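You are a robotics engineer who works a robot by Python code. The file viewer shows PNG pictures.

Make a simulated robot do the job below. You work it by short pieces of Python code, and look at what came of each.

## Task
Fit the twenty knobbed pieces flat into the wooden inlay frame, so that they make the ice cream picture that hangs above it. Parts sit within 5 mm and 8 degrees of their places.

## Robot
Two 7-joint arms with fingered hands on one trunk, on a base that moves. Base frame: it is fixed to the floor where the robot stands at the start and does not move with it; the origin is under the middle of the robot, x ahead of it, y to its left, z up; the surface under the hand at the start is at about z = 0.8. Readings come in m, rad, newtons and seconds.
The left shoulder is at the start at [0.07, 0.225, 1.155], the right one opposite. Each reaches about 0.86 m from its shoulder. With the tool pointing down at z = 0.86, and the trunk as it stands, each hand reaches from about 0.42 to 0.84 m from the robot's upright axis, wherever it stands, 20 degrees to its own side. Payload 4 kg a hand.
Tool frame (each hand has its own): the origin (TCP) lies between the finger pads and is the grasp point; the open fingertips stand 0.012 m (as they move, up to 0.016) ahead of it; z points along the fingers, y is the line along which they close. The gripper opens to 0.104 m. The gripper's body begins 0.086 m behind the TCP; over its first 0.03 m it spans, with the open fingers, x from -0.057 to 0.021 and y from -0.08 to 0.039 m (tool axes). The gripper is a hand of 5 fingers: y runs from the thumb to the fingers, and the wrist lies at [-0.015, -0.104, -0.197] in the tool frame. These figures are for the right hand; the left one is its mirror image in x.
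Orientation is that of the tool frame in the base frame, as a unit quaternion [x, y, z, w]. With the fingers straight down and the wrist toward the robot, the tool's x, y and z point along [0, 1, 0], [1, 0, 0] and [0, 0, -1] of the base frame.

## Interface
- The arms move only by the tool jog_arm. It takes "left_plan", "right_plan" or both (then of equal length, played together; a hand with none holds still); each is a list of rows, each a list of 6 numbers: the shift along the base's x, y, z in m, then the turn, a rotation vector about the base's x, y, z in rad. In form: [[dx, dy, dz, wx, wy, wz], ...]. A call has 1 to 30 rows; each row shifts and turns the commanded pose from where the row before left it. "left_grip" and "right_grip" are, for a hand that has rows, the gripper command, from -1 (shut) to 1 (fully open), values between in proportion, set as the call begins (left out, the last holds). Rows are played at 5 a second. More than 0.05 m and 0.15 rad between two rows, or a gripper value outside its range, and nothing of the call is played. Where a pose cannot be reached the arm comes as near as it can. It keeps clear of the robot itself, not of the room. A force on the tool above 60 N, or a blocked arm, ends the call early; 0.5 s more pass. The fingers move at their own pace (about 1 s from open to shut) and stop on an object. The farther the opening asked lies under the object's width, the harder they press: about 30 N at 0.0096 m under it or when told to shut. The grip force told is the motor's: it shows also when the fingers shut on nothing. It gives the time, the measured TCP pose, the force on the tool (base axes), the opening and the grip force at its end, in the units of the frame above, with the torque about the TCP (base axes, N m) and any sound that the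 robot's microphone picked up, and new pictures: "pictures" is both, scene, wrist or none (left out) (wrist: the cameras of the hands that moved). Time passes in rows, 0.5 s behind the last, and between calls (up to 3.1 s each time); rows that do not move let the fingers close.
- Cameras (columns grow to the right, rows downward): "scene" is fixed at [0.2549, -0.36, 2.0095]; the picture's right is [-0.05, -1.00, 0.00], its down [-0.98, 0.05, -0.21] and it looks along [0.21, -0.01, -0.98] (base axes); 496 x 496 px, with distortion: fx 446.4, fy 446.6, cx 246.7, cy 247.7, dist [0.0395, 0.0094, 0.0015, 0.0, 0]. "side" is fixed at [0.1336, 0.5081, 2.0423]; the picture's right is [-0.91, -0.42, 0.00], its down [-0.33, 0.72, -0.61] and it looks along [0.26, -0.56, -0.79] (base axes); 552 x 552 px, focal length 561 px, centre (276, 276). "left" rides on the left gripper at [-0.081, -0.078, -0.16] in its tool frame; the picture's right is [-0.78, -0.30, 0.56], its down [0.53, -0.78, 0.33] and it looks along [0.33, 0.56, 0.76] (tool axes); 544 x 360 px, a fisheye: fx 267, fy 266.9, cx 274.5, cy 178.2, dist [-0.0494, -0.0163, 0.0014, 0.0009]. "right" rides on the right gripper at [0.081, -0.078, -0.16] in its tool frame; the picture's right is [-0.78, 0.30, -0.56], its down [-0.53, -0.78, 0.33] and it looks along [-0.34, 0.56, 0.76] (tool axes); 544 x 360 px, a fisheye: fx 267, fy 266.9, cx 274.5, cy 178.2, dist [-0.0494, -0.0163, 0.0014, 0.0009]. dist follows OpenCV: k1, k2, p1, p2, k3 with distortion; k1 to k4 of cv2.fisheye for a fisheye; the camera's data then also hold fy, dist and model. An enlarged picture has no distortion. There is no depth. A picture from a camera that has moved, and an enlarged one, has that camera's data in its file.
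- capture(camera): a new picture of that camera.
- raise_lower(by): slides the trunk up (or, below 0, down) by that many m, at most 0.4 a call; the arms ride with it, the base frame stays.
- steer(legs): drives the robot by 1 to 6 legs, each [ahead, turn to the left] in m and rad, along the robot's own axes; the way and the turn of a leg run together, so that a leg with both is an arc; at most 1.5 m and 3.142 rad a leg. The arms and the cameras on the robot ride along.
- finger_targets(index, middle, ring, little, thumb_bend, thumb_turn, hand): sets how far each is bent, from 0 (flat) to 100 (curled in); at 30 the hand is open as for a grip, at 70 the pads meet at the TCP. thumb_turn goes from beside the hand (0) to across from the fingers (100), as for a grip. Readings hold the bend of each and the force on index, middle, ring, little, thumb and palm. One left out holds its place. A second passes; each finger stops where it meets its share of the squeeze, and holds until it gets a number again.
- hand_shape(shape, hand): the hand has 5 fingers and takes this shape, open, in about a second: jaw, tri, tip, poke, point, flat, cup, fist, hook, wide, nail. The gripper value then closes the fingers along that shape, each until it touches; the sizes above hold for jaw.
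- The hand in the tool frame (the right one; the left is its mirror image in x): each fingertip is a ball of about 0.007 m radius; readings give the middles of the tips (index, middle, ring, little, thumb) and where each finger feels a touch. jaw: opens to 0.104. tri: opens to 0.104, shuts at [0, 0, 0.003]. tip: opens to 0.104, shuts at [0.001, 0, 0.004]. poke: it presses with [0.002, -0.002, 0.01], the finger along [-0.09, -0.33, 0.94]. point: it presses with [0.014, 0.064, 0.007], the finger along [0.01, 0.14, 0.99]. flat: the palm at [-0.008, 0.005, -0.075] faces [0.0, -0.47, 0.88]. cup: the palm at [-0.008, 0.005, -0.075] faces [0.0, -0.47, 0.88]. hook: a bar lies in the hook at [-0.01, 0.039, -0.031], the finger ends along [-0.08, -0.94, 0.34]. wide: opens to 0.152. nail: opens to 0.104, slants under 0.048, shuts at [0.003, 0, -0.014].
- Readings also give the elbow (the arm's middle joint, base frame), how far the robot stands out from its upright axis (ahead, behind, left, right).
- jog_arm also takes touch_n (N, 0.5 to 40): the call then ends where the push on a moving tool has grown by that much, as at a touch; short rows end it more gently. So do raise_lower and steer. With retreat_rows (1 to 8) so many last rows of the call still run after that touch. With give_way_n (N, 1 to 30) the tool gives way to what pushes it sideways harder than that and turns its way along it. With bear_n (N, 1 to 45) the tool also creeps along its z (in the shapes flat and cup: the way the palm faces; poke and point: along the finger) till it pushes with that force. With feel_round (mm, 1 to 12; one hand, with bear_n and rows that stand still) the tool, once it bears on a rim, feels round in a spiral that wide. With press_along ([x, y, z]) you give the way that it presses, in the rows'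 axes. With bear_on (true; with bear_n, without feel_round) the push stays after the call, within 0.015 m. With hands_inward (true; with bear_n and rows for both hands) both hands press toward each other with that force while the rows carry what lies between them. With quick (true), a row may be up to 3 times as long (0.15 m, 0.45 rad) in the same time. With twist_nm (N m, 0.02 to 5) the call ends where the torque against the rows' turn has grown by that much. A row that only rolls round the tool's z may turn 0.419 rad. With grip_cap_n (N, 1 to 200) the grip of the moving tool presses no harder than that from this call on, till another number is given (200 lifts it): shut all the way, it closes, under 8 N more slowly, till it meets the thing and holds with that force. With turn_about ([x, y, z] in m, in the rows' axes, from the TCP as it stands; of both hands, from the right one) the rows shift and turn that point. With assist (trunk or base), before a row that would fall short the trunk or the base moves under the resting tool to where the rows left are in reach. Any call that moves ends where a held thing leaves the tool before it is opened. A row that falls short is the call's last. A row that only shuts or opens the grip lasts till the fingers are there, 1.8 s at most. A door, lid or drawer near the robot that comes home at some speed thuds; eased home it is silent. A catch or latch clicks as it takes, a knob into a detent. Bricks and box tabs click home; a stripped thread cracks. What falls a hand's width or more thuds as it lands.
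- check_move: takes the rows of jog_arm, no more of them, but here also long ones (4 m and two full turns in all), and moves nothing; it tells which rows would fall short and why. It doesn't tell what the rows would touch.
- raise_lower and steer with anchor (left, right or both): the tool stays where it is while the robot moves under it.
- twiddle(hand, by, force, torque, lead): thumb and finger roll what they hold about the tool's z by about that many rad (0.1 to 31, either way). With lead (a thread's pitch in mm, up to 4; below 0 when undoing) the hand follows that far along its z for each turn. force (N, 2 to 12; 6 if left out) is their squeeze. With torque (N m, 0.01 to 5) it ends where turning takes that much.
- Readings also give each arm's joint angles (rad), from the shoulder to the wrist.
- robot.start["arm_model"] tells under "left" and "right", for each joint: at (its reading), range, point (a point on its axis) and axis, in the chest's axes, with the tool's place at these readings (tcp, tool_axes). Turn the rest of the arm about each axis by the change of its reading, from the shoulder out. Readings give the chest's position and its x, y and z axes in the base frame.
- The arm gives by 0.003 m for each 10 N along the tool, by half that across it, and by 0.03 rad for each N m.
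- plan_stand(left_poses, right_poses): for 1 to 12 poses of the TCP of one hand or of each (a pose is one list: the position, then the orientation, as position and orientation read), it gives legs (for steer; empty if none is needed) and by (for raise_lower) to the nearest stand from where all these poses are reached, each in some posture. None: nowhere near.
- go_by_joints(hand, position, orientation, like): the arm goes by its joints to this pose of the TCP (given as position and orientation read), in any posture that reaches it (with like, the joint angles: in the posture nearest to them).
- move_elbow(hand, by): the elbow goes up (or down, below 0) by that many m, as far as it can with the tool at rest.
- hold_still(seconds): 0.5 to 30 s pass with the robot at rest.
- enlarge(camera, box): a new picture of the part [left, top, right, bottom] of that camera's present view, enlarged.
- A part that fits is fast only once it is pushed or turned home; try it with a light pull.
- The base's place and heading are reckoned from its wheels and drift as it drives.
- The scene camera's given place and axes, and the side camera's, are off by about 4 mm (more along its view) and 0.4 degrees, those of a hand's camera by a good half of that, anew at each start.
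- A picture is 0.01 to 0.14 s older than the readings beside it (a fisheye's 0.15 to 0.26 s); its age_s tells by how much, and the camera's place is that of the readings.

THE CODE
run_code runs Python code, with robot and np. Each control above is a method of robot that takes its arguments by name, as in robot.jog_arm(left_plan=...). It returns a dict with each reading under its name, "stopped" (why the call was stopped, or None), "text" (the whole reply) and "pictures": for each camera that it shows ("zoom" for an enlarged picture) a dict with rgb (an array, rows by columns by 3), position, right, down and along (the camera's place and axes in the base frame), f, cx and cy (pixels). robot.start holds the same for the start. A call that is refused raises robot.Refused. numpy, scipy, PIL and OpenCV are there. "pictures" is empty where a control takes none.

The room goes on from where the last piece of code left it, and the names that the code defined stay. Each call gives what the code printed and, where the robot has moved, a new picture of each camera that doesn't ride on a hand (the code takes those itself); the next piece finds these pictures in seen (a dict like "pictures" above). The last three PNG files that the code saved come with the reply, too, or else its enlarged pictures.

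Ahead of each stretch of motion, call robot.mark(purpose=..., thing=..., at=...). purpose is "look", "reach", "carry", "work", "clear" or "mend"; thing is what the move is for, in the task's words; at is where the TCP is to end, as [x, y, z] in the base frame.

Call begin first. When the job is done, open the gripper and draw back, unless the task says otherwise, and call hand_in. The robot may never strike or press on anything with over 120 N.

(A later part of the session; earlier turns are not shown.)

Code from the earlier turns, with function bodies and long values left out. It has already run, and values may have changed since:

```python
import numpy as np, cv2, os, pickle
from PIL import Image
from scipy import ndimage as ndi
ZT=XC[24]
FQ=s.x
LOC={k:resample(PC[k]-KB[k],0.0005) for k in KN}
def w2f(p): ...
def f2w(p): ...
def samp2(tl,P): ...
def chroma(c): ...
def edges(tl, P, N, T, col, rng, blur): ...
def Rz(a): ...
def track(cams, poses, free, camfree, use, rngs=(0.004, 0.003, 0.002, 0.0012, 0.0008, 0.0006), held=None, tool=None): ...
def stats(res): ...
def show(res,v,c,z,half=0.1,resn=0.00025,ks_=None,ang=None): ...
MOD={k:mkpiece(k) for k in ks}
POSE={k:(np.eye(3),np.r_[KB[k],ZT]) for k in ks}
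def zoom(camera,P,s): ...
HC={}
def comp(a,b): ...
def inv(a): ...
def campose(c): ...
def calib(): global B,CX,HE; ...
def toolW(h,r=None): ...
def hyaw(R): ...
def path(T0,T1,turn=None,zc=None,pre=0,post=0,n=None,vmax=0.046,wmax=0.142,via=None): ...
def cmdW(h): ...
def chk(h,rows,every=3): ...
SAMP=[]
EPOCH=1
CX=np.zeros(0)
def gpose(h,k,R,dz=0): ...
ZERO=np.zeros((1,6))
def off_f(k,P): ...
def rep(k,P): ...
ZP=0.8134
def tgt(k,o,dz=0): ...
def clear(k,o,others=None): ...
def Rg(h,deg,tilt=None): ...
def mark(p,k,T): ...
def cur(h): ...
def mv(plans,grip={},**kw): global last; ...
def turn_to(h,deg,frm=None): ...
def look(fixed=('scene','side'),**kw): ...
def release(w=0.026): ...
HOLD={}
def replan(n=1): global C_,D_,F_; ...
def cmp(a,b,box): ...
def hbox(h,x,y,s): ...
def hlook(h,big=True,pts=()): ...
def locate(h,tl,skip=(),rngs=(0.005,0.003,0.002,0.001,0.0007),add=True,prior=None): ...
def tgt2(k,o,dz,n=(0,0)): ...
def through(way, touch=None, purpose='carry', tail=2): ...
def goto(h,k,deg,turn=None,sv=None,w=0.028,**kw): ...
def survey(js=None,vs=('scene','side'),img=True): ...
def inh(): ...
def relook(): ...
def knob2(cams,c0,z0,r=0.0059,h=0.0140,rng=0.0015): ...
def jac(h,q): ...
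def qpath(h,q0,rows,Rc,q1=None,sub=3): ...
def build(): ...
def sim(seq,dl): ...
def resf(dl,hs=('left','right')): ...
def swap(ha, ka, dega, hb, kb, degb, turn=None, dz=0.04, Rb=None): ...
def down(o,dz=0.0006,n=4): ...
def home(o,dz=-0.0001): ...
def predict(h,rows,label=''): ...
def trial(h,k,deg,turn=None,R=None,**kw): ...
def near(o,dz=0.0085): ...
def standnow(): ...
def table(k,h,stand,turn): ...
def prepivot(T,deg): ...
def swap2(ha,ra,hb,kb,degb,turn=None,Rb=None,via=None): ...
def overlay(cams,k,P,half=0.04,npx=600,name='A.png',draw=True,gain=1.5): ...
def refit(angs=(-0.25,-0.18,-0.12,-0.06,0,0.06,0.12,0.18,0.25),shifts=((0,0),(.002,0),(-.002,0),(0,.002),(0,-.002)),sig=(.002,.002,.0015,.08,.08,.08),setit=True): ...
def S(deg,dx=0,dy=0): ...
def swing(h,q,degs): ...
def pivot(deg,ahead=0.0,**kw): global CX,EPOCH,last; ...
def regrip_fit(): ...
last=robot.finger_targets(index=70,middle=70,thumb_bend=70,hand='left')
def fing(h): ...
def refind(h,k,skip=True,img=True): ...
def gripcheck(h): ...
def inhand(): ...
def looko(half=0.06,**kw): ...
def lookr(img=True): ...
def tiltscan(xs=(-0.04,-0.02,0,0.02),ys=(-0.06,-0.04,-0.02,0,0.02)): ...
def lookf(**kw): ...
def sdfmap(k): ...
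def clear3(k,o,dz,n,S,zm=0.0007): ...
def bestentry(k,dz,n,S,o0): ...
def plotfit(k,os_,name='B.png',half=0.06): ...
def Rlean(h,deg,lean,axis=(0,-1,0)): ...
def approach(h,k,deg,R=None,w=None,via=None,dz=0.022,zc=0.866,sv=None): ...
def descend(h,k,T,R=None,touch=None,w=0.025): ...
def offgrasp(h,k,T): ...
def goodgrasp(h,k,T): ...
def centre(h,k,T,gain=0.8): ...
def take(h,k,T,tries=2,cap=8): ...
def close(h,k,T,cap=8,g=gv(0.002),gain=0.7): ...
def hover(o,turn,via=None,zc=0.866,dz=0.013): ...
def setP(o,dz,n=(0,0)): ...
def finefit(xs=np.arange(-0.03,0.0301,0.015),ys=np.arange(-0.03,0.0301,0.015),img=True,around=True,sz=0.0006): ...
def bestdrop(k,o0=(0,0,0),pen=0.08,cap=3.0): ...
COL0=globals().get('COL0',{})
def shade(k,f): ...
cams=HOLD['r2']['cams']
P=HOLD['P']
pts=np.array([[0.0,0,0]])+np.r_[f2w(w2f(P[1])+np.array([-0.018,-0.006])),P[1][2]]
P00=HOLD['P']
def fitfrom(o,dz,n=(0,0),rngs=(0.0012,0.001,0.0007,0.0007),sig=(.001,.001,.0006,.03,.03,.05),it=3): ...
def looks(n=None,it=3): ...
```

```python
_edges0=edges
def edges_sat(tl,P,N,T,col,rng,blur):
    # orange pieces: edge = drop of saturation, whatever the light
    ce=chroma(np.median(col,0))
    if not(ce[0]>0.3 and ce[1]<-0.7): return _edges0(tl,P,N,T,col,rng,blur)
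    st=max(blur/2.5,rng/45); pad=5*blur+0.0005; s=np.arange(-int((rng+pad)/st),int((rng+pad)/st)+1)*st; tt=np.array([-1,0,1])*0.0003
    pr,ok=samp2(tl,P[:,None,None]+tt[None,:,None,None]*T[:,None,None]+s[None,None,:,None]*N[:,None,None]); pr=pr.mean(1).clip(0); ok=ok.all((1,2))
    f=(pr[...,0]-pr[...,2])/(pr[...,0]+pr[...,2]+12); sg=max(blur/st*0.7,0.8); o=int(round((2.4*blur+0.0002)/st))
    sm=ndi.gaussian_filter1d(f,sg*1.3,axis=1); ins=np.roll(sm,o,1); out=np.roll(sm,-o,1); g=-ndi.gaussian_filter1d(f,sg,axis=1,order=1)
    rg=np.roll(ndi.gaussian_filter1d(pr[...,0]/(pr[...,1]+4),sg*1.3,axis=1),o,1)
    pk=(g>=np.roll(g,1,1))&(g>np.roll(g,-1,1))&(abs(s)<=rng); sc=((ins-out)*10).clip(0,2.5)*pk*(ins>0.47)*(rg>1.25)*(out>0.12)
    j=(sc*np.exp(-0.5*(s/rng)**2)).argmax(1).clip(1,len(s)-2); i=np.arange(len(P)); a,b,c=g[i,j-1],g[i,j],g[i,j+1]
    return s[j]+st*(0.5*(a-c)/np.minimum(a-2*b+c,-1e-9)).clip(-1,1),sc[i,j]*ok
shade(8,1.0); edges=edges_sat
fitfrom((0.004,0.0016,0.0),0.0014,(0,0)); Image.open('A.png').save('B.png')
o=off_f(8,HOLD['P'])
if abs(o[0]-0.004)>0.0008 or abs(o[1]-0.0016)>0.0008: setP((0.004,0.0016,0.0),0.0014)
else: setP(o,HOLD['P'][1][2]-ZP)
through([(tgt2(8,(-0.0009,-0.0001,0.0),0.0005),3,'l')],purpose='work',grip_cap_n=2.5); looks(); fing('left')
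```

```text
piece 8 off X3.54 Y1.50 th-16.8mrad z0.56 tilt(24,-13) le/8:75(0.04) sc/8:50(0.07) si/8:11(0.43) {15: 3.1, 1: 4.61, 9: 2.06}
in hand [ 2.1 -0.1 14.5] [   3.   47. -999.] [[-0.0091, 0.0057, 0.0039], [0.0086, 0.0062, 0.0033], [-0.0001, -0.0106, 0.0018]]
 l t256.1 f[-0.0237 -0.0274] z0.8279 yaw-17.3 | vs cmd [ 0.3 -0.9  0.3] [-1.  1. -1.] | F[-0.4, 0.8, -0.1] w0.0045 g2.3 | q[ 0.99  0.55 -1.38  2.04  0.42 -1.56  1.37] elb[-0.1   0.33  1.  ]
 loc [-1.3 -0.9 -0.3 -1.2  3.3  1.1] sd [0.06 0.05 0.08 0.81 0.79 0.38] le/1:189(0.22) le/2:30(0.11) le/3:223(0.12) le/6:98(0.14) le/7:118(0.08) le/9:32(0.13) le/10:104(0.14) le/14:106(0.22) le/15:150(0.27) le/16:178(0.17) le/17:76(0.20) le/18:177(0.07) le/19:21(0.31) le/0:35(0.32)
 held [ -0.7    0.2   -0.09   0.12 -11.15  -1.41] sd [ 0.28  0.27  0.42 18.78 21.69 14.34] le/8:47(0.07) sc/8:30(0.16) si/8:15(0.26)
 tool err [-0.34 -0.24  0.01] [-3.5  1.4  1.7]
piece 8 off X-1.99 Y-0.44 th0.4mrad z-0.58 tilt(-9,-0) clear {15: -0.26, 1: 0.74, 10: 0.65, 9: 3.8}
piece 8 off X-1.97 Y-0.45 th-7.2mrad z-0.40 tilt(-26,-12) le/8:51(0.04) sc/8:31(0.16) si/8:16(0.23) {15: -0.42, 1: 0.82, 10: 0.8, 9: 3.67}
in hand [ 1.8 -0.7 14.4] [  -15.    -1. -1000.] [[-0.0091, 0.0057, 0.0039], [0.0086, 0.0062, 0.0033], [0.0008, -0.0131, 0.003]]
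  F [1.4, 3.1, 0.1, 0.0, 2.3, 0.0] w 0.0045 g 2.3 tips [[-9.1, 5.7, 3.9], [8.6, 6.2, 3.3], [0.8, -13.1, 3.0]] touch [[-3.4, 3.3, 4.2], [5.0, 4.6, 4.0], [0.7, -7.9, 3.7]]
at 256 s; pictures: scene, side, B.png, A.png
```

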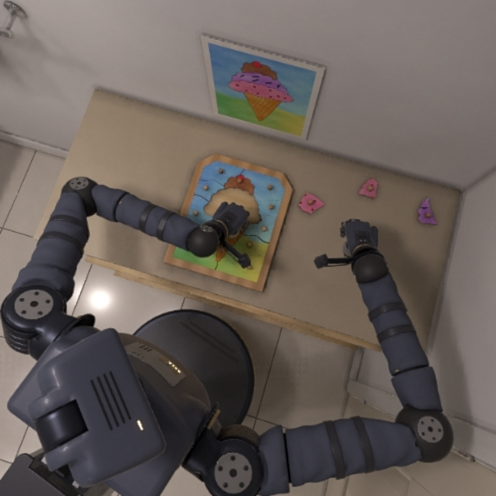

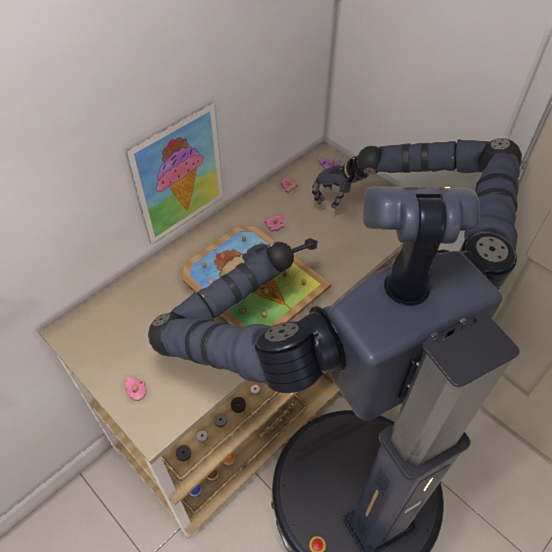

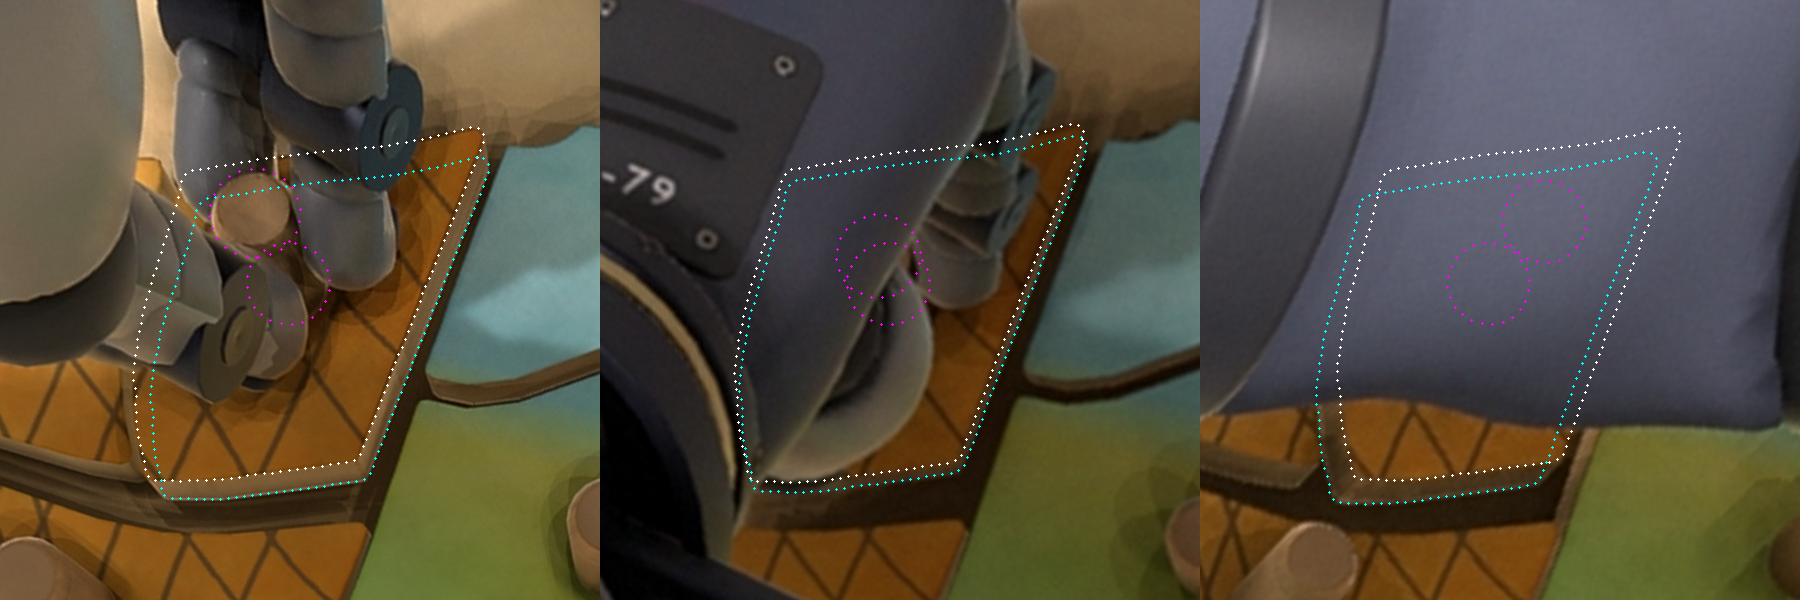

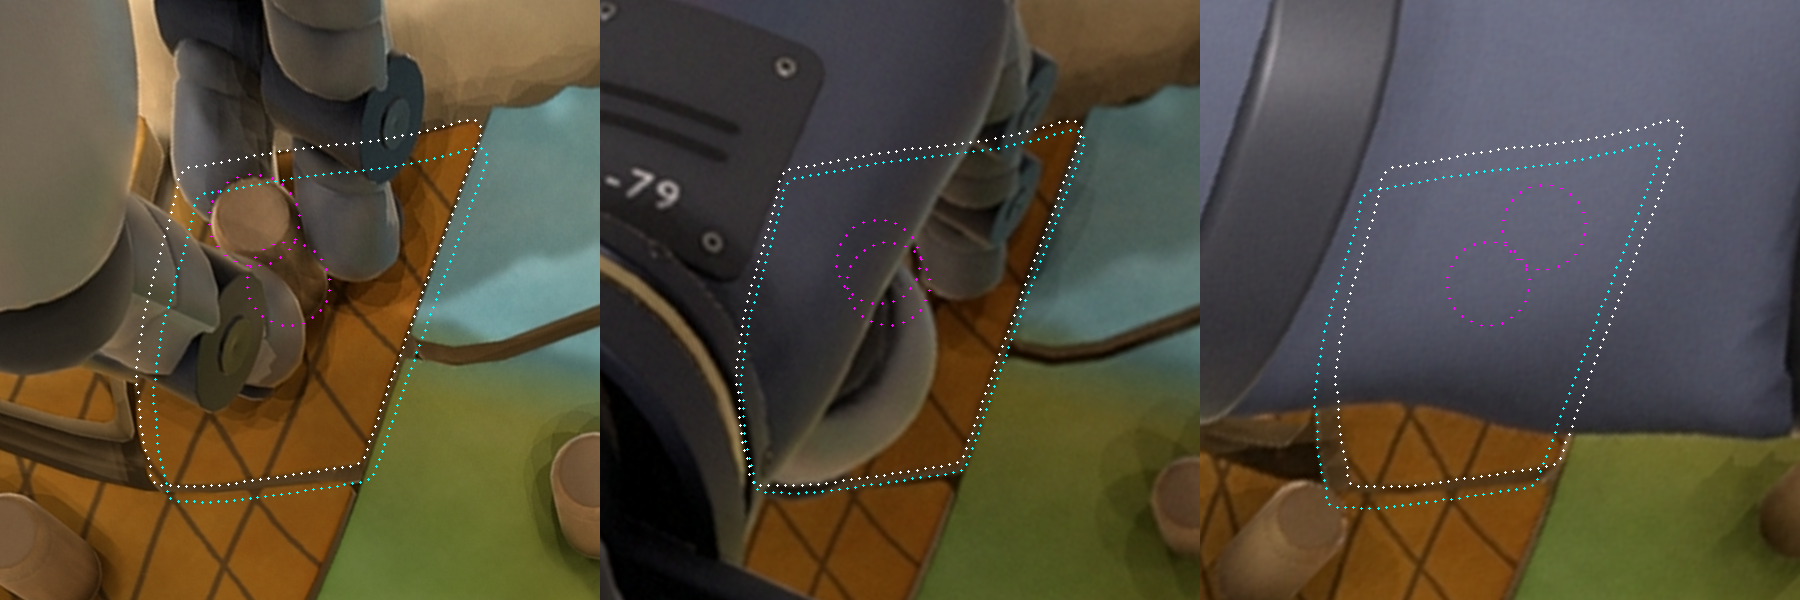

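```python
release(0.02); fing('left')
h='left'; k=9; R9=Rg(h,-2); G=(R9,POSE[9][1]-R9@np.array([0.0012,0.003,0.0162])); T0=HOLD['T']
rows=path(T0,G,zc=0.853,pre=1,post=2); print(len(rows),chk(h,rows),np.round(np.cumsum(rows[:,:3],0)*1e3).tolist()); predict(h,rows)
```

```text
F [0.0, 0.0, 0.0, 0.0, 0.1, 0.0] w 0.0193 g 0.1 tips [[-8.8, 16.8, 4.3], [9.3, 17.0, 3.8], [-0.2, -18.3, 3.0]] touch [None, None, None]
6 every row is in reach [[0.0, 0.0, 11.0], [5.0, 11.0, 24.0], [14.0, 32.0, 23.0], [19.0, 43.0, 15.0], [19.0, 43.0, 6.0], [19.0, 43.0, 1.0]]
   joint margins [1.95 0.95 1.19 0.4  2.4  0.26 1.44] elbow zmin 1.00 Ymin 0.33 walls [0.239 0.475] q6 min 1.55
at 257 s; pictures: scene, side
```

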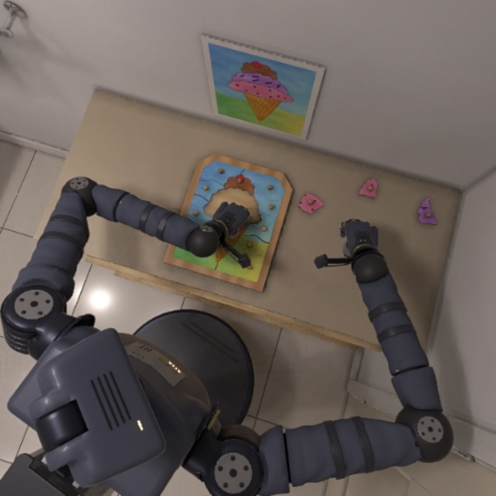

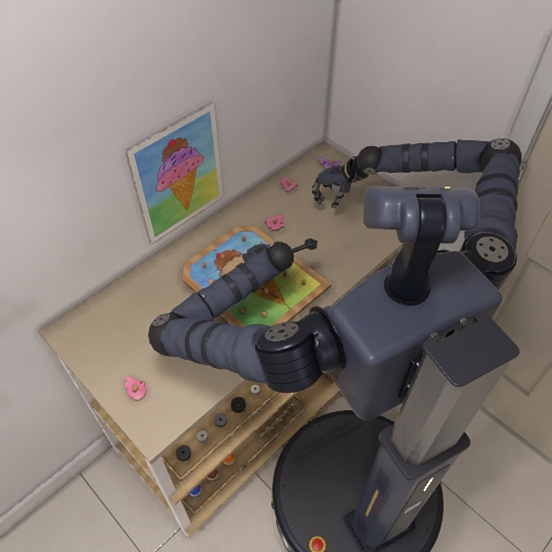

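```python
mark('mend',9,G); mv({h:np.vstack([rows,ZERO,ZERO])}); fing(h); T=refind(h,9); survey([8])
```

```text
l t259.0 f[-0.0215  0.018 ] z0.8281 yaw-2.0 | vs cmd [-0.5 -1.  -0.7] [-1.  1.  2.] | F[0.6, -0.4, -0.6] w0.0198 g0.0 | q[ 0.95  0.6  -1.35  2.09  0.4  -1.72  1.57] elb[-0.11  0.35  1.  ]
  F [0.0, 0.0, 0.0, 0.0, 0.0, 0.0] w 0.0198 g 0.0 tips [[-8.8, 16.8, 4.3], [9.3, 17.0, 3.8], [-0.2, -18.3, 3.0]] touch [None, None, None]
 loc [-0.1  0.4 -0.6 -1.3 -0.8 -0.6] sd [0.05 0.05 0.06 0.55 0.52 0.34] le/1:186(0.11) le/2:117(0.19) le/3:105(0.10) le/4:92(0.04) le/6:107(0.14) le/7:63(0.05) le/8:63(0.18) le/10:90(0.13) le/11:14(0.04) le/14:65(0.23) le/15:99(0.31) le/16:186(0.15) le/17:93(0.06) le/18:263(0.05) le/19:47(0.26) le/0:125(0.05)
 knob chg [-0.2 -0.1]
 moved [-0.1 -0.1  0. ] [-0.  0.  5.] le/9:64(0.13)
 knob in tool [ 1.7  3.4 14.6]
  frame chg [-0.01 -0.21  0.56] sc/0:496(0.09) si/0:355(0.17)
  piece 8 off X-2.31 Y0.24 th-0.2mrad z-0.97 tilt(-1,0) chg [-0.3  0.5  7.5] sd [0.1  0.12 0.42 8.24] 
  offs {18: [0.4, -0.4, -5.9], 16: [1.0, -0.5, 0.2], 19: [-0.3, 0.8, -0.9], 4: [0.8, 0.2, 0.1], 6: [-1.3, 0.7, -1.1], 3: [-0.5, -0.5, -6.7], 11: [0.9, 0.7, -1.3], 15: [1.9, -0.4, 2.4], 1: [-0.8, -0.3, -7.8], 7: [-0.6, 0.6, -8.5], 17: [-1.2, 0.1, -32.0], 2: [1.5, -0.4, -20.8], 10: [-1.0, 1.2, -51.9], 9: [6.8, 3.6, 1.3], 8: [-2.3, 0.2, -0.2]}
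at 259 s; pictures: scene, side, C.png, B.png
```

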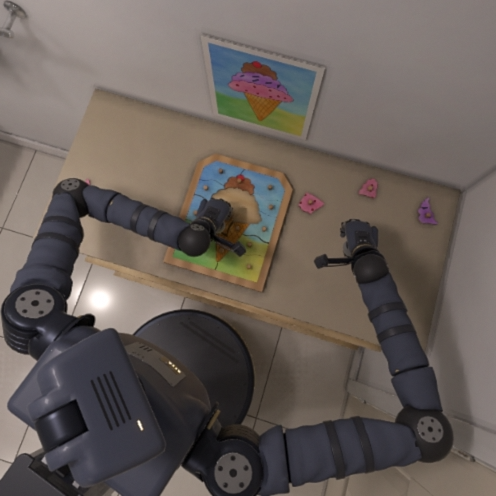

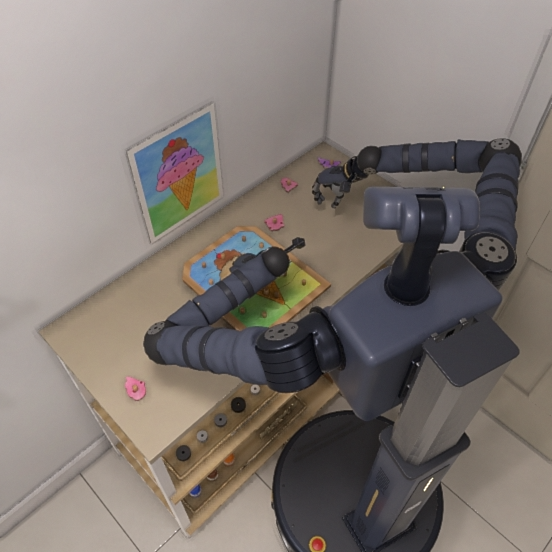

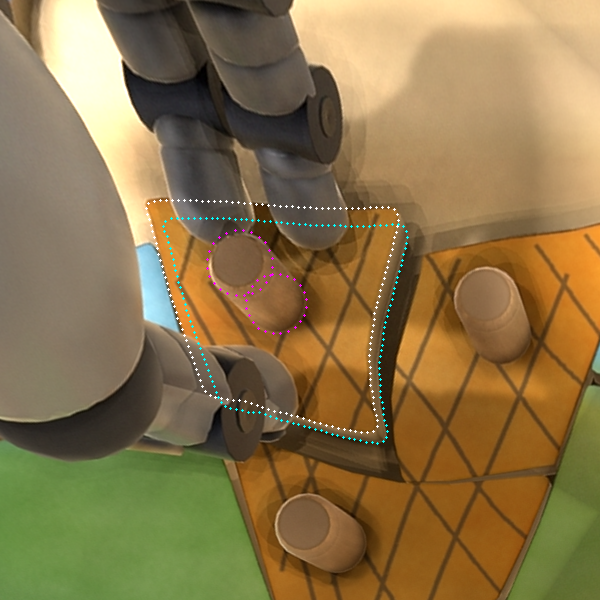

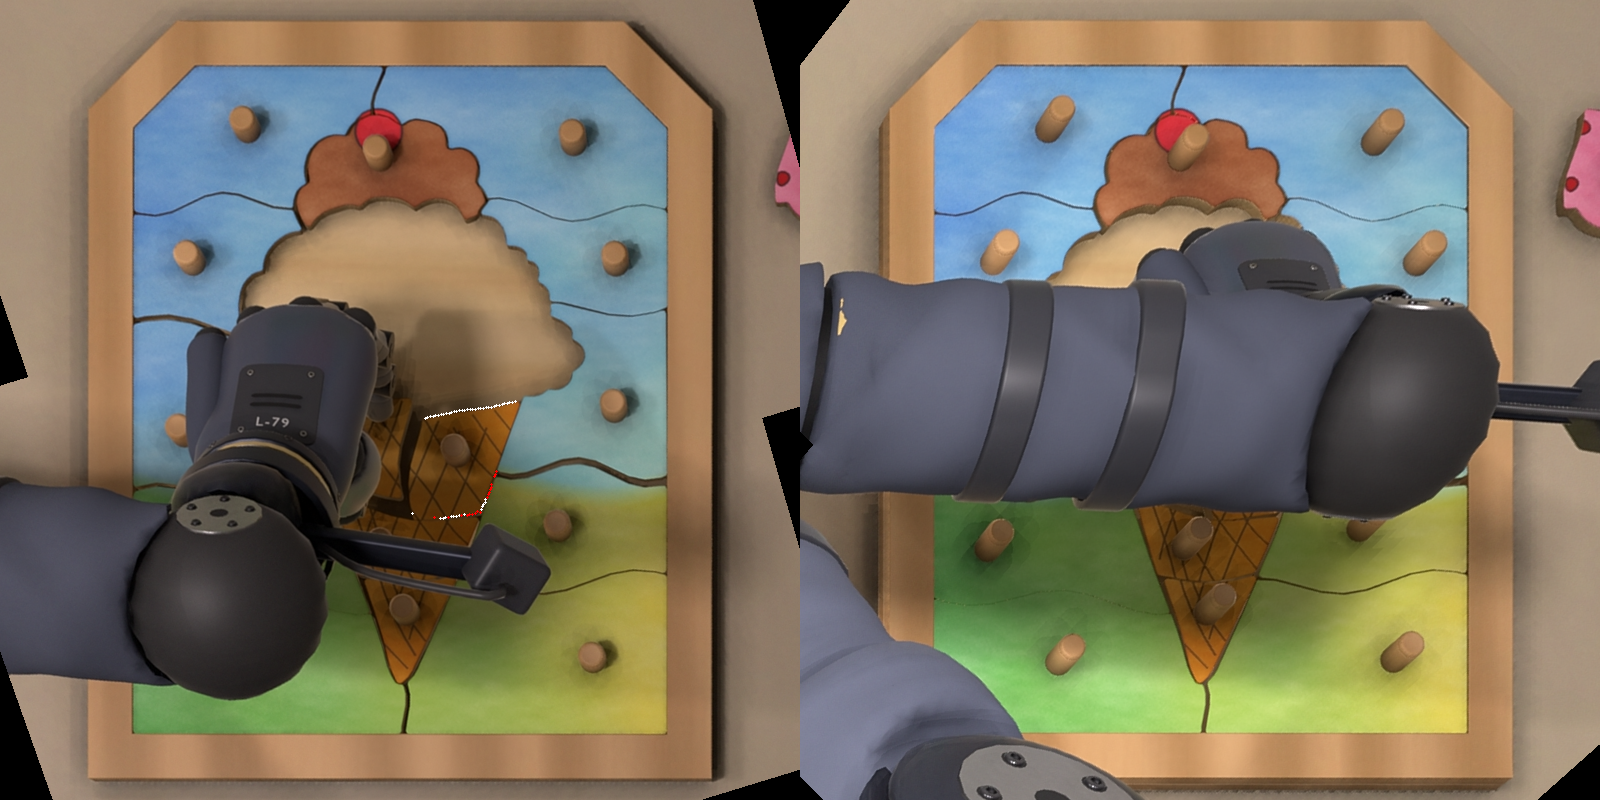

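```python
print(clear(9,np.array([-0.0006,0.0008,0.0])),clear(9,np.array([0.0,0.001,0.0])))
V=np.array([0.0009,0.0098,0.0150]); p1=POSE[9][1]-T[0]@V; p2=tgt(9,np.array([-0.0004,0.0008,0]))[1]-T[0]@V
d1=p1-T[1]; d2=p2-p1; print(np.round(d1*1e3,1),np.round(d2*1e3,1))
rows=np.array([np.r_[x,0,0,0] for x in (d1*0.9,d1*0.1+d2*0.4,d2*0.4,d2*0.2)])
mark('mend',9,(T[0],p2)); mv({h:np.vstack([rows,ZERO,ZERO])},touch_n=4); fing(h)
POSE[9]=tgt(9,np.array([0,0.001,0.0])); T=refind(h,9); print(rep(9,POSE[9]),clear(9,off_f(9,POSE[9])))
```

```text
{6: 1.12, 7: 0.92, 10: 0.1, 8: 1.23} {6: 1.15, 7: 0.84, 10: 0.66, 8: 1.29}
[-5.6  3.1  0.3] [-7.7 -0.1  0. ]
 l t260.4 f[-0.0349  0.0152] z0.8291 yaw-2.0 | vs cmd [-0.7 -1.9  0.1] [-1.  1.  2.] | F[-0.4, 0.3, 0.6] w0.0198 g0.1 | q[ 0.94  0.59 -1.35  2.13  0.39 -1.75  1.59] elb[-0.11  0.34  0.99]
  F [0.1, 0.0, 0.0, 0.0, 0.0, 0.1] w 0.0198 g 0.1 tips [[-8.8, 16.8, 4.3], [9.3, 17.0, 3.8], [-0.2, -18.3, 3.0]] touch [None, None, None]
 loc [ 0.4 -0.8  0.2 -1.  -0.4  0.6] sd [0.06 0.05 0.07 0.59 0.51 0.39] le/1:204(0.18) le/2:119(0.20) le/3:197(0.12) le/4:98(0.04) le/6:71(0.13) le/7:56(0.06) le/8:61(0.18) le/10:46(0.21) le/11:18(0.05) le/14:54(0.29) le/15:102(0.31) le/16:177(0.13) le/17:87(0.06) le/18:249(0.09) le/19:52(0.12) le/0:128(0.06)
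 knob chg [-3.  -0.3]
 moved [-3.  -0.3  0. ] [ -0.  -0. -19.] le/9:33(0.18)
 knob in tool [ 0.2  7.6 15.5]
piece 9 off X-2.71 Y-0.33 th-18.6mrad z-1.00 tilt(0,0) {6: 1.31, 7: 1.54, 10: -1.68, 8: -0.03}
at 260 s; pictures: scene, side, C.png
```

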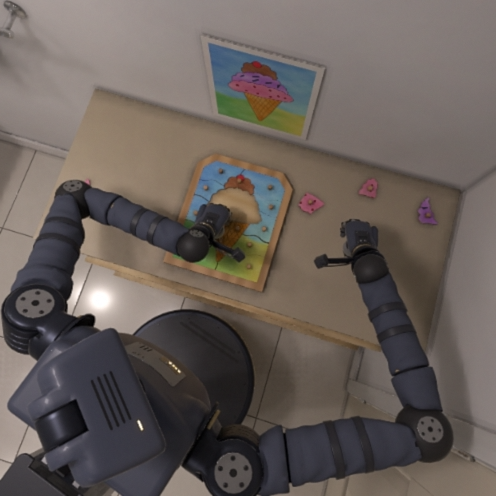

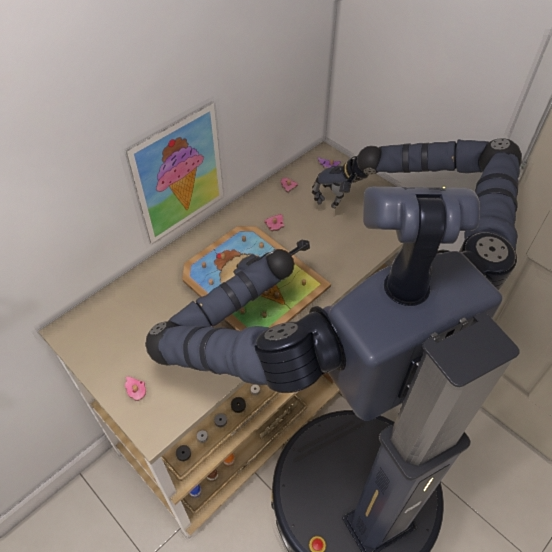

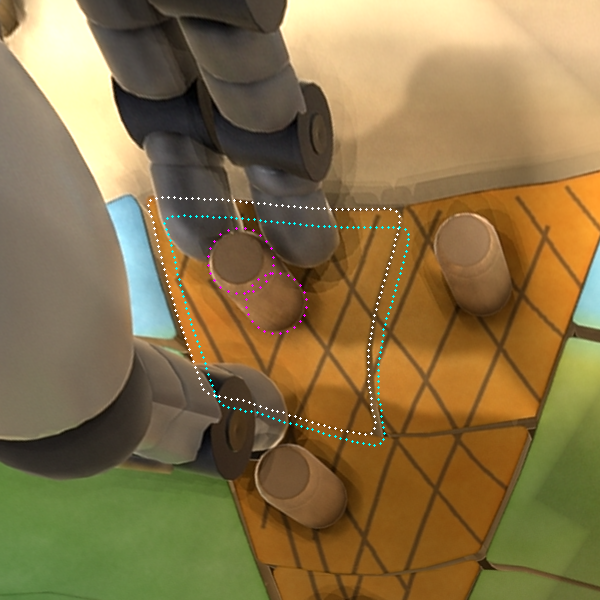

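```python
edges=_edges0
h='left'; PIVOT=25; G5=gpose(h,5,Rg(h,-55),0.045); Wt=prepivot(G5,PIVOT); print(np.round(w2f(Wt[1]),3),Wt[1][2],np.degrees(hyaw(Wt[0])))
T0=cmdW(h); rows=path(T0,Wt,turn=turn_to(h,np.degrees(hyaw(Wt[0]))),zc=0.868,pre=1); rows[0,:3]+=T0[0]@[0,0.002,0]; rows[-3,:3]-=T0[0]@[0,0.002,0]
c=chk(h,rows); print(len(rows),c); Q=predict(h,rows); swing(h,Q[-1],(0,12,25)); swing('right',np.array(last['right_joint angles']),(0,12,25))
if c.startswith('every') and abs(w2f(Wt[1])[1]-0.19)<0.05:
    mark('clear',9,Wt); mv({h:np.vstack([rows,ZERO])})
    for j,o in[(10,(-0.0025,0.0005,-0.03)),(17,(-0.0022,0,-0.02))]: POSE[j]=tgt(j,np.array(o))
    survey(img=False); survey(); replan()
```

```text
[0.066 0.198] 0.8648992758047243 -80.00000000000001
13 every row is in reach
   joint margins [1.86 0.99 1.21 0.3  1.01 0.22 1.41] elbow zmin 0.99 Ymin 0.34 walls [0.139 0.492] q6 min 0.82
  pivot 0 tcp [0.066 0.198] elbow [-0.175  0.502  1.1  ] wrist [0.063 0.305 1.061] hand-walls 0.139 0.746
  pivot 12 tcp [0.023 0.314] elbow [-0.275  0.562  1.1  ] wrist [-0.002  0.419  1.061] hand-walls 0.180 0.864
  pivot 25 tcp [-0.049  0.428] elbow [-0.396  0.601  1.1  ] wrist [-0.098  0.524  1.061] hand-walls 0.253 0.979
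  pivot 0 tcp [ 0.007 -0.312] elbow [-0.36  -0.48   1.167] wrist [-0.093 -0.348  1.08 ] hand-walls 0.210 0.196
  pivot 12 tcp [ 0.071 -0.196] elbow [-0.253 -0.437  1.167] wrist [-0.019 -0.253  1.08 ] hand-walls 0.140 0.291
  pivot 25 tcp [ 0.112 -0.059] elbow [-0.149 -0.367  1.167] wrist [ 0.037 -0.134  1.08 ] hand-walls 0.095 0.410
 l t263.4 f[0.0669 0.2002] z0.8629 yaw-79.6 | vs cmd [ 1.5  1.7 -2. ] [-0. -1.  6.] | F[-0.5, -0.3, 0.3] w0.0198 g0.1 | q[ 1.06  1.2  -1.23  1.68  1.84 -0.96 -0.82] elb[-0.18  0.5   1.1 ]
  frame chg [ 0.01  0.21 -0.55] sc/0:412(0.07) si/0:453(0.06)
  piece 15 off X1.43 Y-0.51 th9.0mrad z-1.15 tilt(-1,-1) chg [-0.6  0.1  6.1] sd [0.05 0.05 0.13 1.98] 
  piece 17 off X-1.23 Y-0.15 th-26.7mrad z-1.11 tilt(-1,-0) chg [ 1.   0.1 -7.3] sd [0.06 0.05 0.21 5.13] 
  piece 10 off X-1.84 Y0.96 th-20.9mrad z-0.80 tilt(-1,-2) chg [0.7 0.7 8.5] sd [0.06 0.06 0.24 5.34] 
  piece 9 off X-2.74 Y0.11 th-22.9mrad z-1.01 tilt(1,-1) chg [-0.   0.7 -4.9] sd [0.06 0.05 0.22 7.71] 
  piece 8 off X-2.47 Y0.01 th-8.2mrad z-1.12 tilt(-0,-2) chg [-0.2 -0.  -8.5] sd [0.05 0.05 0.24 5.72] 
  offs {18: [0.4, -0.5, -5.4], 16: [1.1, -0.7, 0.6], 19: [-0.3, 0.5, -2.3], 4: [0.8, 0.1, 0.7], 6: [-1.4, 0.4, -0.3], 3: [-0.4, -0.7, -5.6], 11: [0.9, 0.5, -0.8], 15: [1.4, -0.5, 9.0], 1: [-0.8, -0.6, -6.7], 7: [-0.6, 0.4, -7.4], 17: [-1.2, -0.1, -26.7], 2: [1.5, -0.5, -21.1], 10: [-1.8, 1.0, -20.9], 9: [-2.7, 0.1, -22.9], 8: [-2.5, 0.0, -8.2]}
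  frame chg [ 0.  0. -0.] sc/0:412(0.07) si/0:451(0.05)
  piece 8 off X-2.47 Y-0.01 th-9.9mrad z-1.11 tilt(-1,-1) chg [ 0.  -0.  -1.7] sd [0.05 0.05 0.23 5.41] 
  offs {18: [0.5, -0.5, -5.4], 16: [1.1, -0.7, 0.9], 19: [-0.3, 0.5, -2.4], 4: [0.8, 0.1, 0.7], 6: [-1.4, 0.4, -0.3], 3: [-0.4, -0.7, -5.7], 11: [0.9, 0.5, -0.8], 15: [1.4, -0.5, 9.3], 1: [-0.8, -0.6, -6.8], 7: [-0.7, 0.4, -7.4], 17: [-1.2, -0.1, -27.3], 2: [1.5, -0.5, -21.0], 10: [-1.9, 1.0, -19.0], 9: [-2.8, 0.1, -25.0], 8: [-2.5, -0.0, -9.9]}
 13 final [ 1.  -0.7  0. ] drop [-0.7  0.6  0. ] clear 2.00
 clearances {13: 2.0, 12: 0.8, 20: 1.5, 5: 1.3, 14: 1.9} slack 0.00
at 263 s; pictures: scene, side, B.png
```

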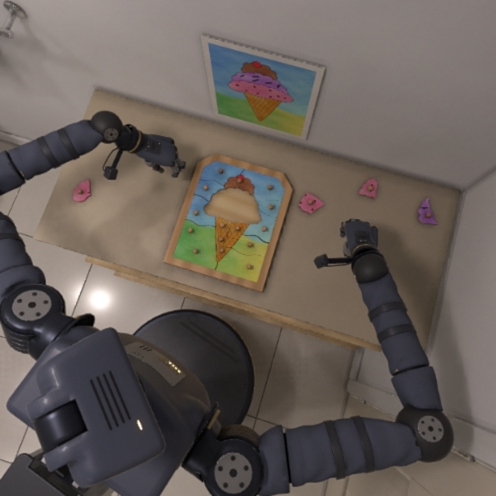

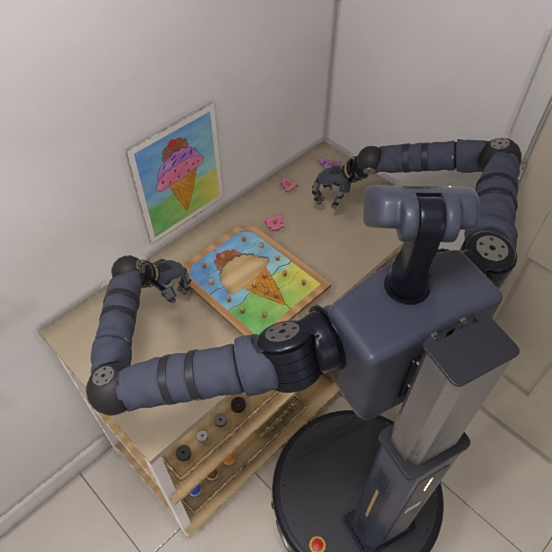

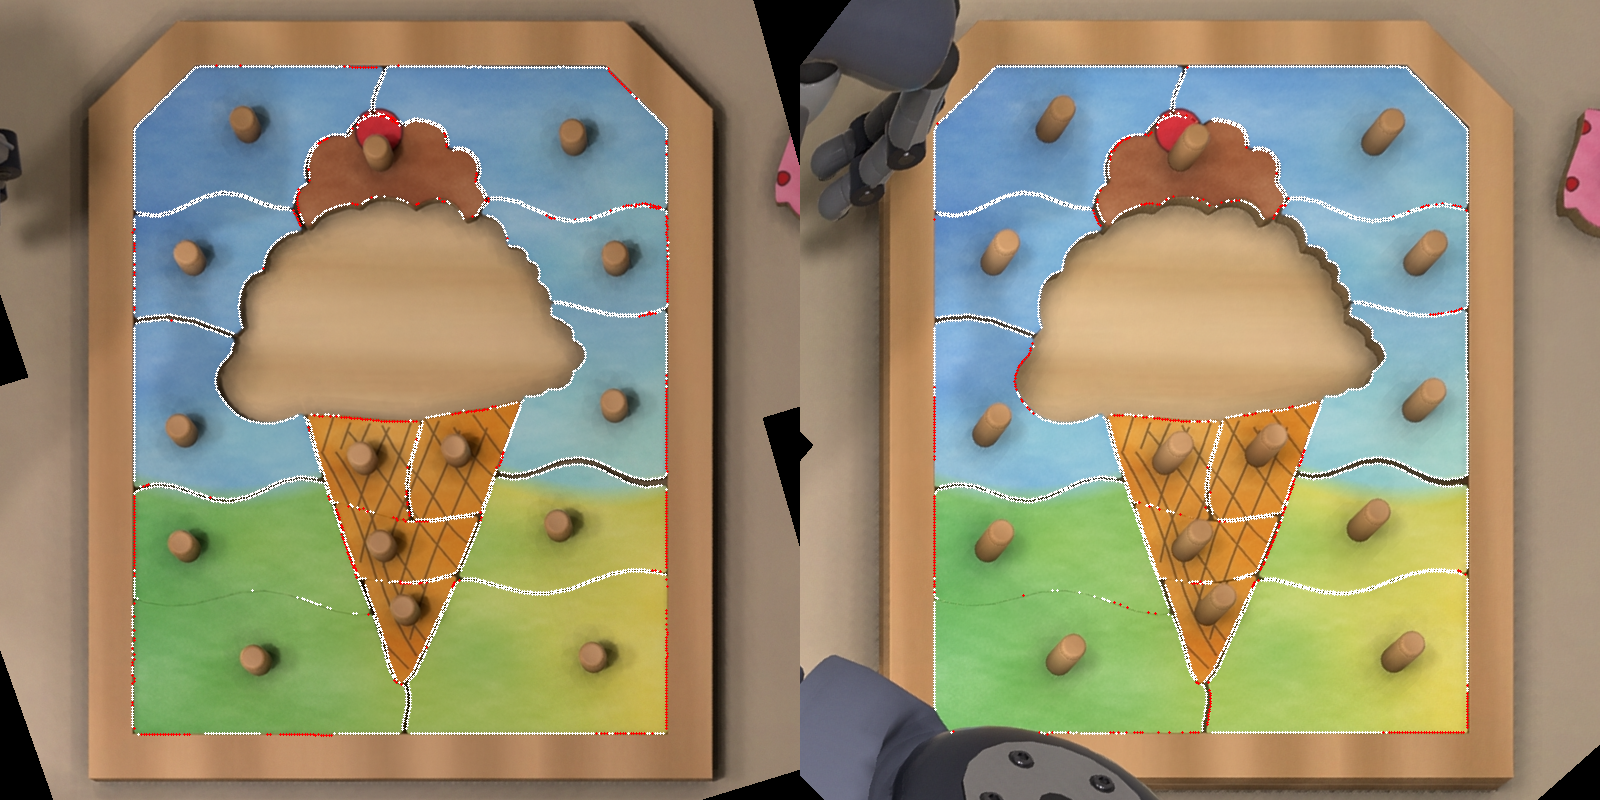

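```python
mark('reach',13,gpose('right',13,Rg('right',-70),0.022))
r=pivot(25); TL={}
def rereg():
    for it in range(3):
        for h in('right','left'):
            if it==0: TL[h]=hlook(h)
            res,cpw=locate(h,TL[h],rngs=(0.016,0.012,0.008,0.005,0.003,0.002,0.001,0.0007) if it==0 else (0.005,0.003,0.002,0.001,0.0007),add=False)
            SAMP[:]=[s for s in SAMP if not(s[0]==h and s[1]==EPOCH)]
            if sum((abs(m[3])<0.0003).sum() for m in res['M'])>(300 if it==0 else 50): SAMP.append((h,EPOCH,campose(TL[h][0]),cpw))
            if any(s[1]==EPOCH for s in SAMP): calib()
            print(np.round(CX[-3:]*1e3,1)); Image.fromarray(show(res,h,toolW(h)[1],ZP if h=='right' else ZT,0.12,0.0004)).save('A.png' if h=='right' else 'C.png')
    print(standnow())
rereg()
```

```text
l t265.5 f[-0.0486  0.4303] z0.8613 yaw-54.6 | vs cmd [0. 0. 0.] [0. 0. 0.] | F[0.1, 0.1, 0.8] w0.0198 g0.0 | q[ 1.06  1.2  -1.23  1.68  1.84 -0.96 -0.82] elb[-0.4  0.6  1.1]
 r t265.5 f[ 0.1113 -0.0571] z0.8826 yaw37.5 | vs cmd [0. 0. 0.] [0. 0. 0.] | F[-0.4, -0.1, -0.1] w0.0272 g0.1 | q[ 1.64  0.88 -1.91  1.7   1.27 -0.68  0.48] elb[-0.15 -0.36  1.17]
[-0.5095161   0.05239512  0.15053684  1.16000315]
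 loc [ 3.5  7.7  0.4  0.1 -1.8 15.9] sd [0.11 0.09 0.09 0.88 1.2  0.43] ri/1:42(0.09) ri/2:133(0.21) ri/4:255(0.06) ri/7:135(0.10) ri/8:92(0.10) ri/9:73(0.16) ri/11:185(0.06) ri/14:63(0.24) ri/15:178(0.06) ri/16:195(0.14) ri/18:248(0.07) ri/0:174(0.11)
[-5.3 -2.4 -4.2]
 loc [-0.3  0.5  2.1  1.  -1.9  0.7] sd [0.35 0.13 0.57 1.58 1.87 1.13] le/5:121(0.08) le/6:39(0.06) le/0:183(0.05)
[-5.4 -2.3 -3.8]
 loc [ 0.  -0.2  0.4  0.1 -1.6 -0.3] sd [0.11 0.09 0.09 0.87 1.2  0.44] ri/1:42(0.09) ri/2:135(0.21) ri/4:255(0.06) ri/7:136(0.10) ri/8:93(0.11) ri/9:73(0.16) ri/11:185(0.06) ri/14:63(0.23) ri/15:178(0.06) ri/16:195(0.14) ri/18:247(0.07) ri/0:175(0.11)
[-5.4 -2.3 -3.7]
 loc [-0.   0.3  2.1  1.  -1.9  0.3] sd [0.35 0.13 0.57 1.59 1.87 1.13] le/5:121(0.08) le/6:39(0.06) le/0:182(0.05)
[-5.4 -2.4 -3.7]
 loc [ 0.  -0.3  0.4  0.1 -1.6 -0.4] sd [0.11 0.09 0.09 0.87 1.2  0.44] ri/1:42(0.09) ri/2:135(0.21) ri/4:255(0.06) ri/7:136(0.11) ri/8:92(0.11) ri/9:73(0.16) ri/11:185(0.06) ri/14:63(0.23) ri/15:178(0.06) ri/16:195(0.14) ri/18:247(0.07) ri/0:175(0.11)
[-5.4 -2.4 -3.7]
 loc [-0.   0.3  2.1  1.  -1.9  0.2] sd [0.35 0.13 0.57 1.59 1.87 1.13] le/5:121(0.08) le/6:39(0.06) le/0:182(0.05)
[-5.4 -2.4 -3.7]
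[-0.51070119  0.05083976  0.16693039  1.16002489]
at 266 s; pictures: scene, side, A.png, C.png
```

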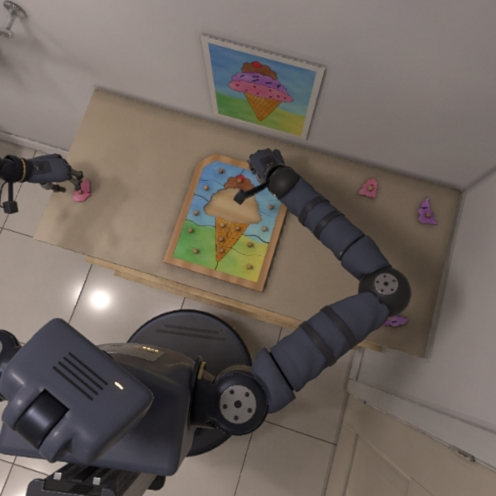

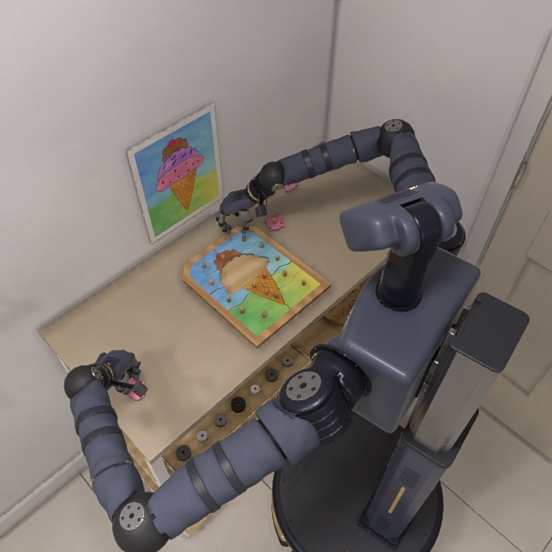

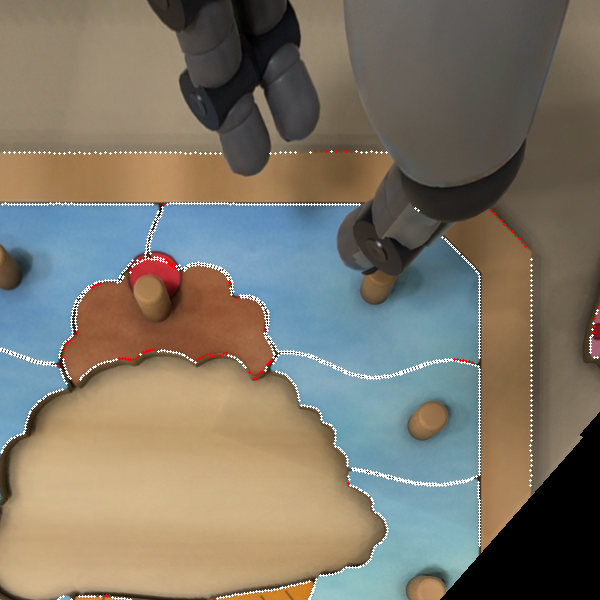

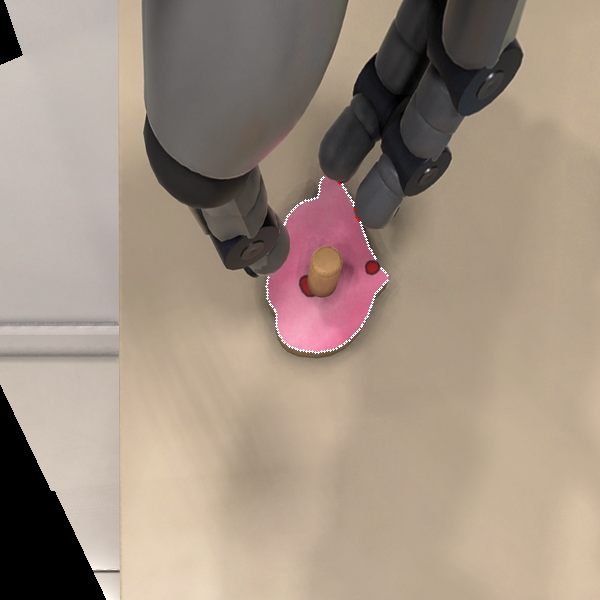

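```python
for d in(-75,-68,-60,-50): trial('right',13,d,turn=233.7)
for d in(-5,5): trial('right',13,d,turn=-126.3)
print(np.round(w2f(POSE[13][1]),3))
```

```text
13 -75 159 every row is in reach
   joint margins [1.33 0.78 0.65 0.75 0.61 0.31 0.85] elbow zmin 1.11 Ymin -0.46 walls [0.011 0.022] q6 min 0.63
13 -68 166 every row is in reach
   joint margins [1.33 0.74 0.65 0.76 0.61 0.25 0.74] elbow zmin 1.11 Ymin -0.46 walls [0.025 0.018] q6 min 0.64
13 -60 174 every row is in reach
   joint margins [1.33 0.7  0.64 0.75 0.6  0.19 0.62] elbow zmin 1.11 Ymin -0.46 walls [0.042 0.015] q6 min 0.63
13 -50 184 every row is in reach
   joint margins [1.33 0.65 0.62 0.72 0.59 0.12 0.47] elbow zmin 1.11 Ymin -0.46 walls [0.042 0.013] q6 min 0.64
13 -5 -131 right hand would fall short: row 17 (row 17: joint 3, 7 at its end (1 is at the shoulder); short by 0.02 m and 0.035 rad; another posture of the arm reaches the last pose; with assist the robot looks for a place from which the rows are in reach)
   joint margins [ 1.18  0.6   0.43  0.75  0.81  0.02 -0.2 ] elbow zmin 1.12 Ymin -0.45 walls [0.042 0.013] q6 min 0.56
13 5 -121 every row is in reach
   joint margins [ 1.15  0.61  0.4   0.61  0.59  0.04 -0.1 ] elbow zmin 1.11 Ymin -0.45 walls [0.05  0.004] q6 min 0.62
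[ 0.166 -0.515]
at 266 s; pictures: scene, side
```

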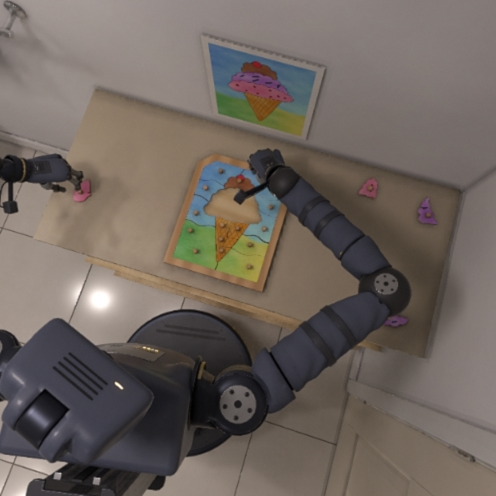

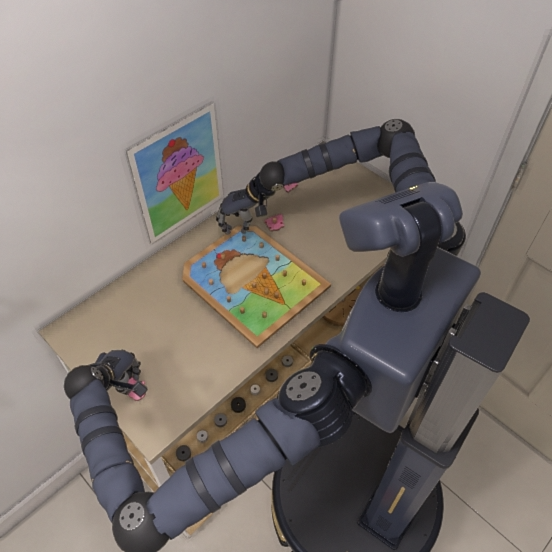

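```python
h='right'; k=13; T=approach(h,k,-68,w=0.025,zc=0.875,sv=[8])
c=np.r_[f2w(np.array([0.18,-0.52])),0.86]
Image.fromarray(np.hstack([zoom(v,c,110)['rgb'][:496,:496] for v in('scene','side')]+[cv2.resize(HC[h]['rgb'],(750,496))])).save('A.png')
```

```text
15 every row is in reach
   joint margins [1.33 1.28 0.65 0.76 1.59 0.91 1.52] elbow zmin 1.14 Ymin -0.43 walls [0.025 0.018] q6 min 0.68
 r t269.2 f[ 0.1674 -0.5179] z0.8445 yaw-67.9 | vs cmd [ 0.6 -2.7  2.6] [ 2. -4.  2.] | F[0.7, 0.0, -0.3] w0.0246 g0.1 | q[ 1.48  1.04 -1.88  0.9   1.09 -1.07  1.47] elb[-0.18 -0.4   1.14]
 loc [0. 0. 0. 0. 0. 0.] sd [ 3.  3.  3. 10. 10. 10.] 
 knob chg [0.4 1.8]
 moved [0.3 1.8 0. ] [0. 0. 1.] ri/13:152(0.07)
 knob in tool [-1.9 -4.2 39.2]
  frame chg [ 0.01 -0.   -0.08] sc/0:412(0.08) si/0:572(0.04)
  piece 8 off X-2.48 Y-0.00 th-10.0mrad z-1.10 tilt(-0,-1) chg [-0.   0.  -0.1] sd [0.05 0.05 0.23 5.46] 
  offs {18: [0.4, -0.5, -5.4], 16: [1.1, -0.7, 1.0], 19: [-0.3, 0.5, -2.3], 4: [0.8, 0.1, 0.8], 6: [-1.4, 0.4, -0.2], 3: [-0.4, -0.7, -5.6], 11: [0.8, 0.5, -0.7], 15: [1.4, -0.5, 9.4], 1: [-0.8, -0.6, -6.7], 7: [-0.7, 0.4, -7.3], 17: [-1.2, -0.2, -27.2], 2: [1.5, -0.5, -20.9], 10: [-1.9, 1.0, -19.0], 9: [-2.8, 0.1, -24.9], 8: [-2.5, -0.0, -10.0]}
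at 269 s; pictures: scene, side, C.png, B.png, A.png
```

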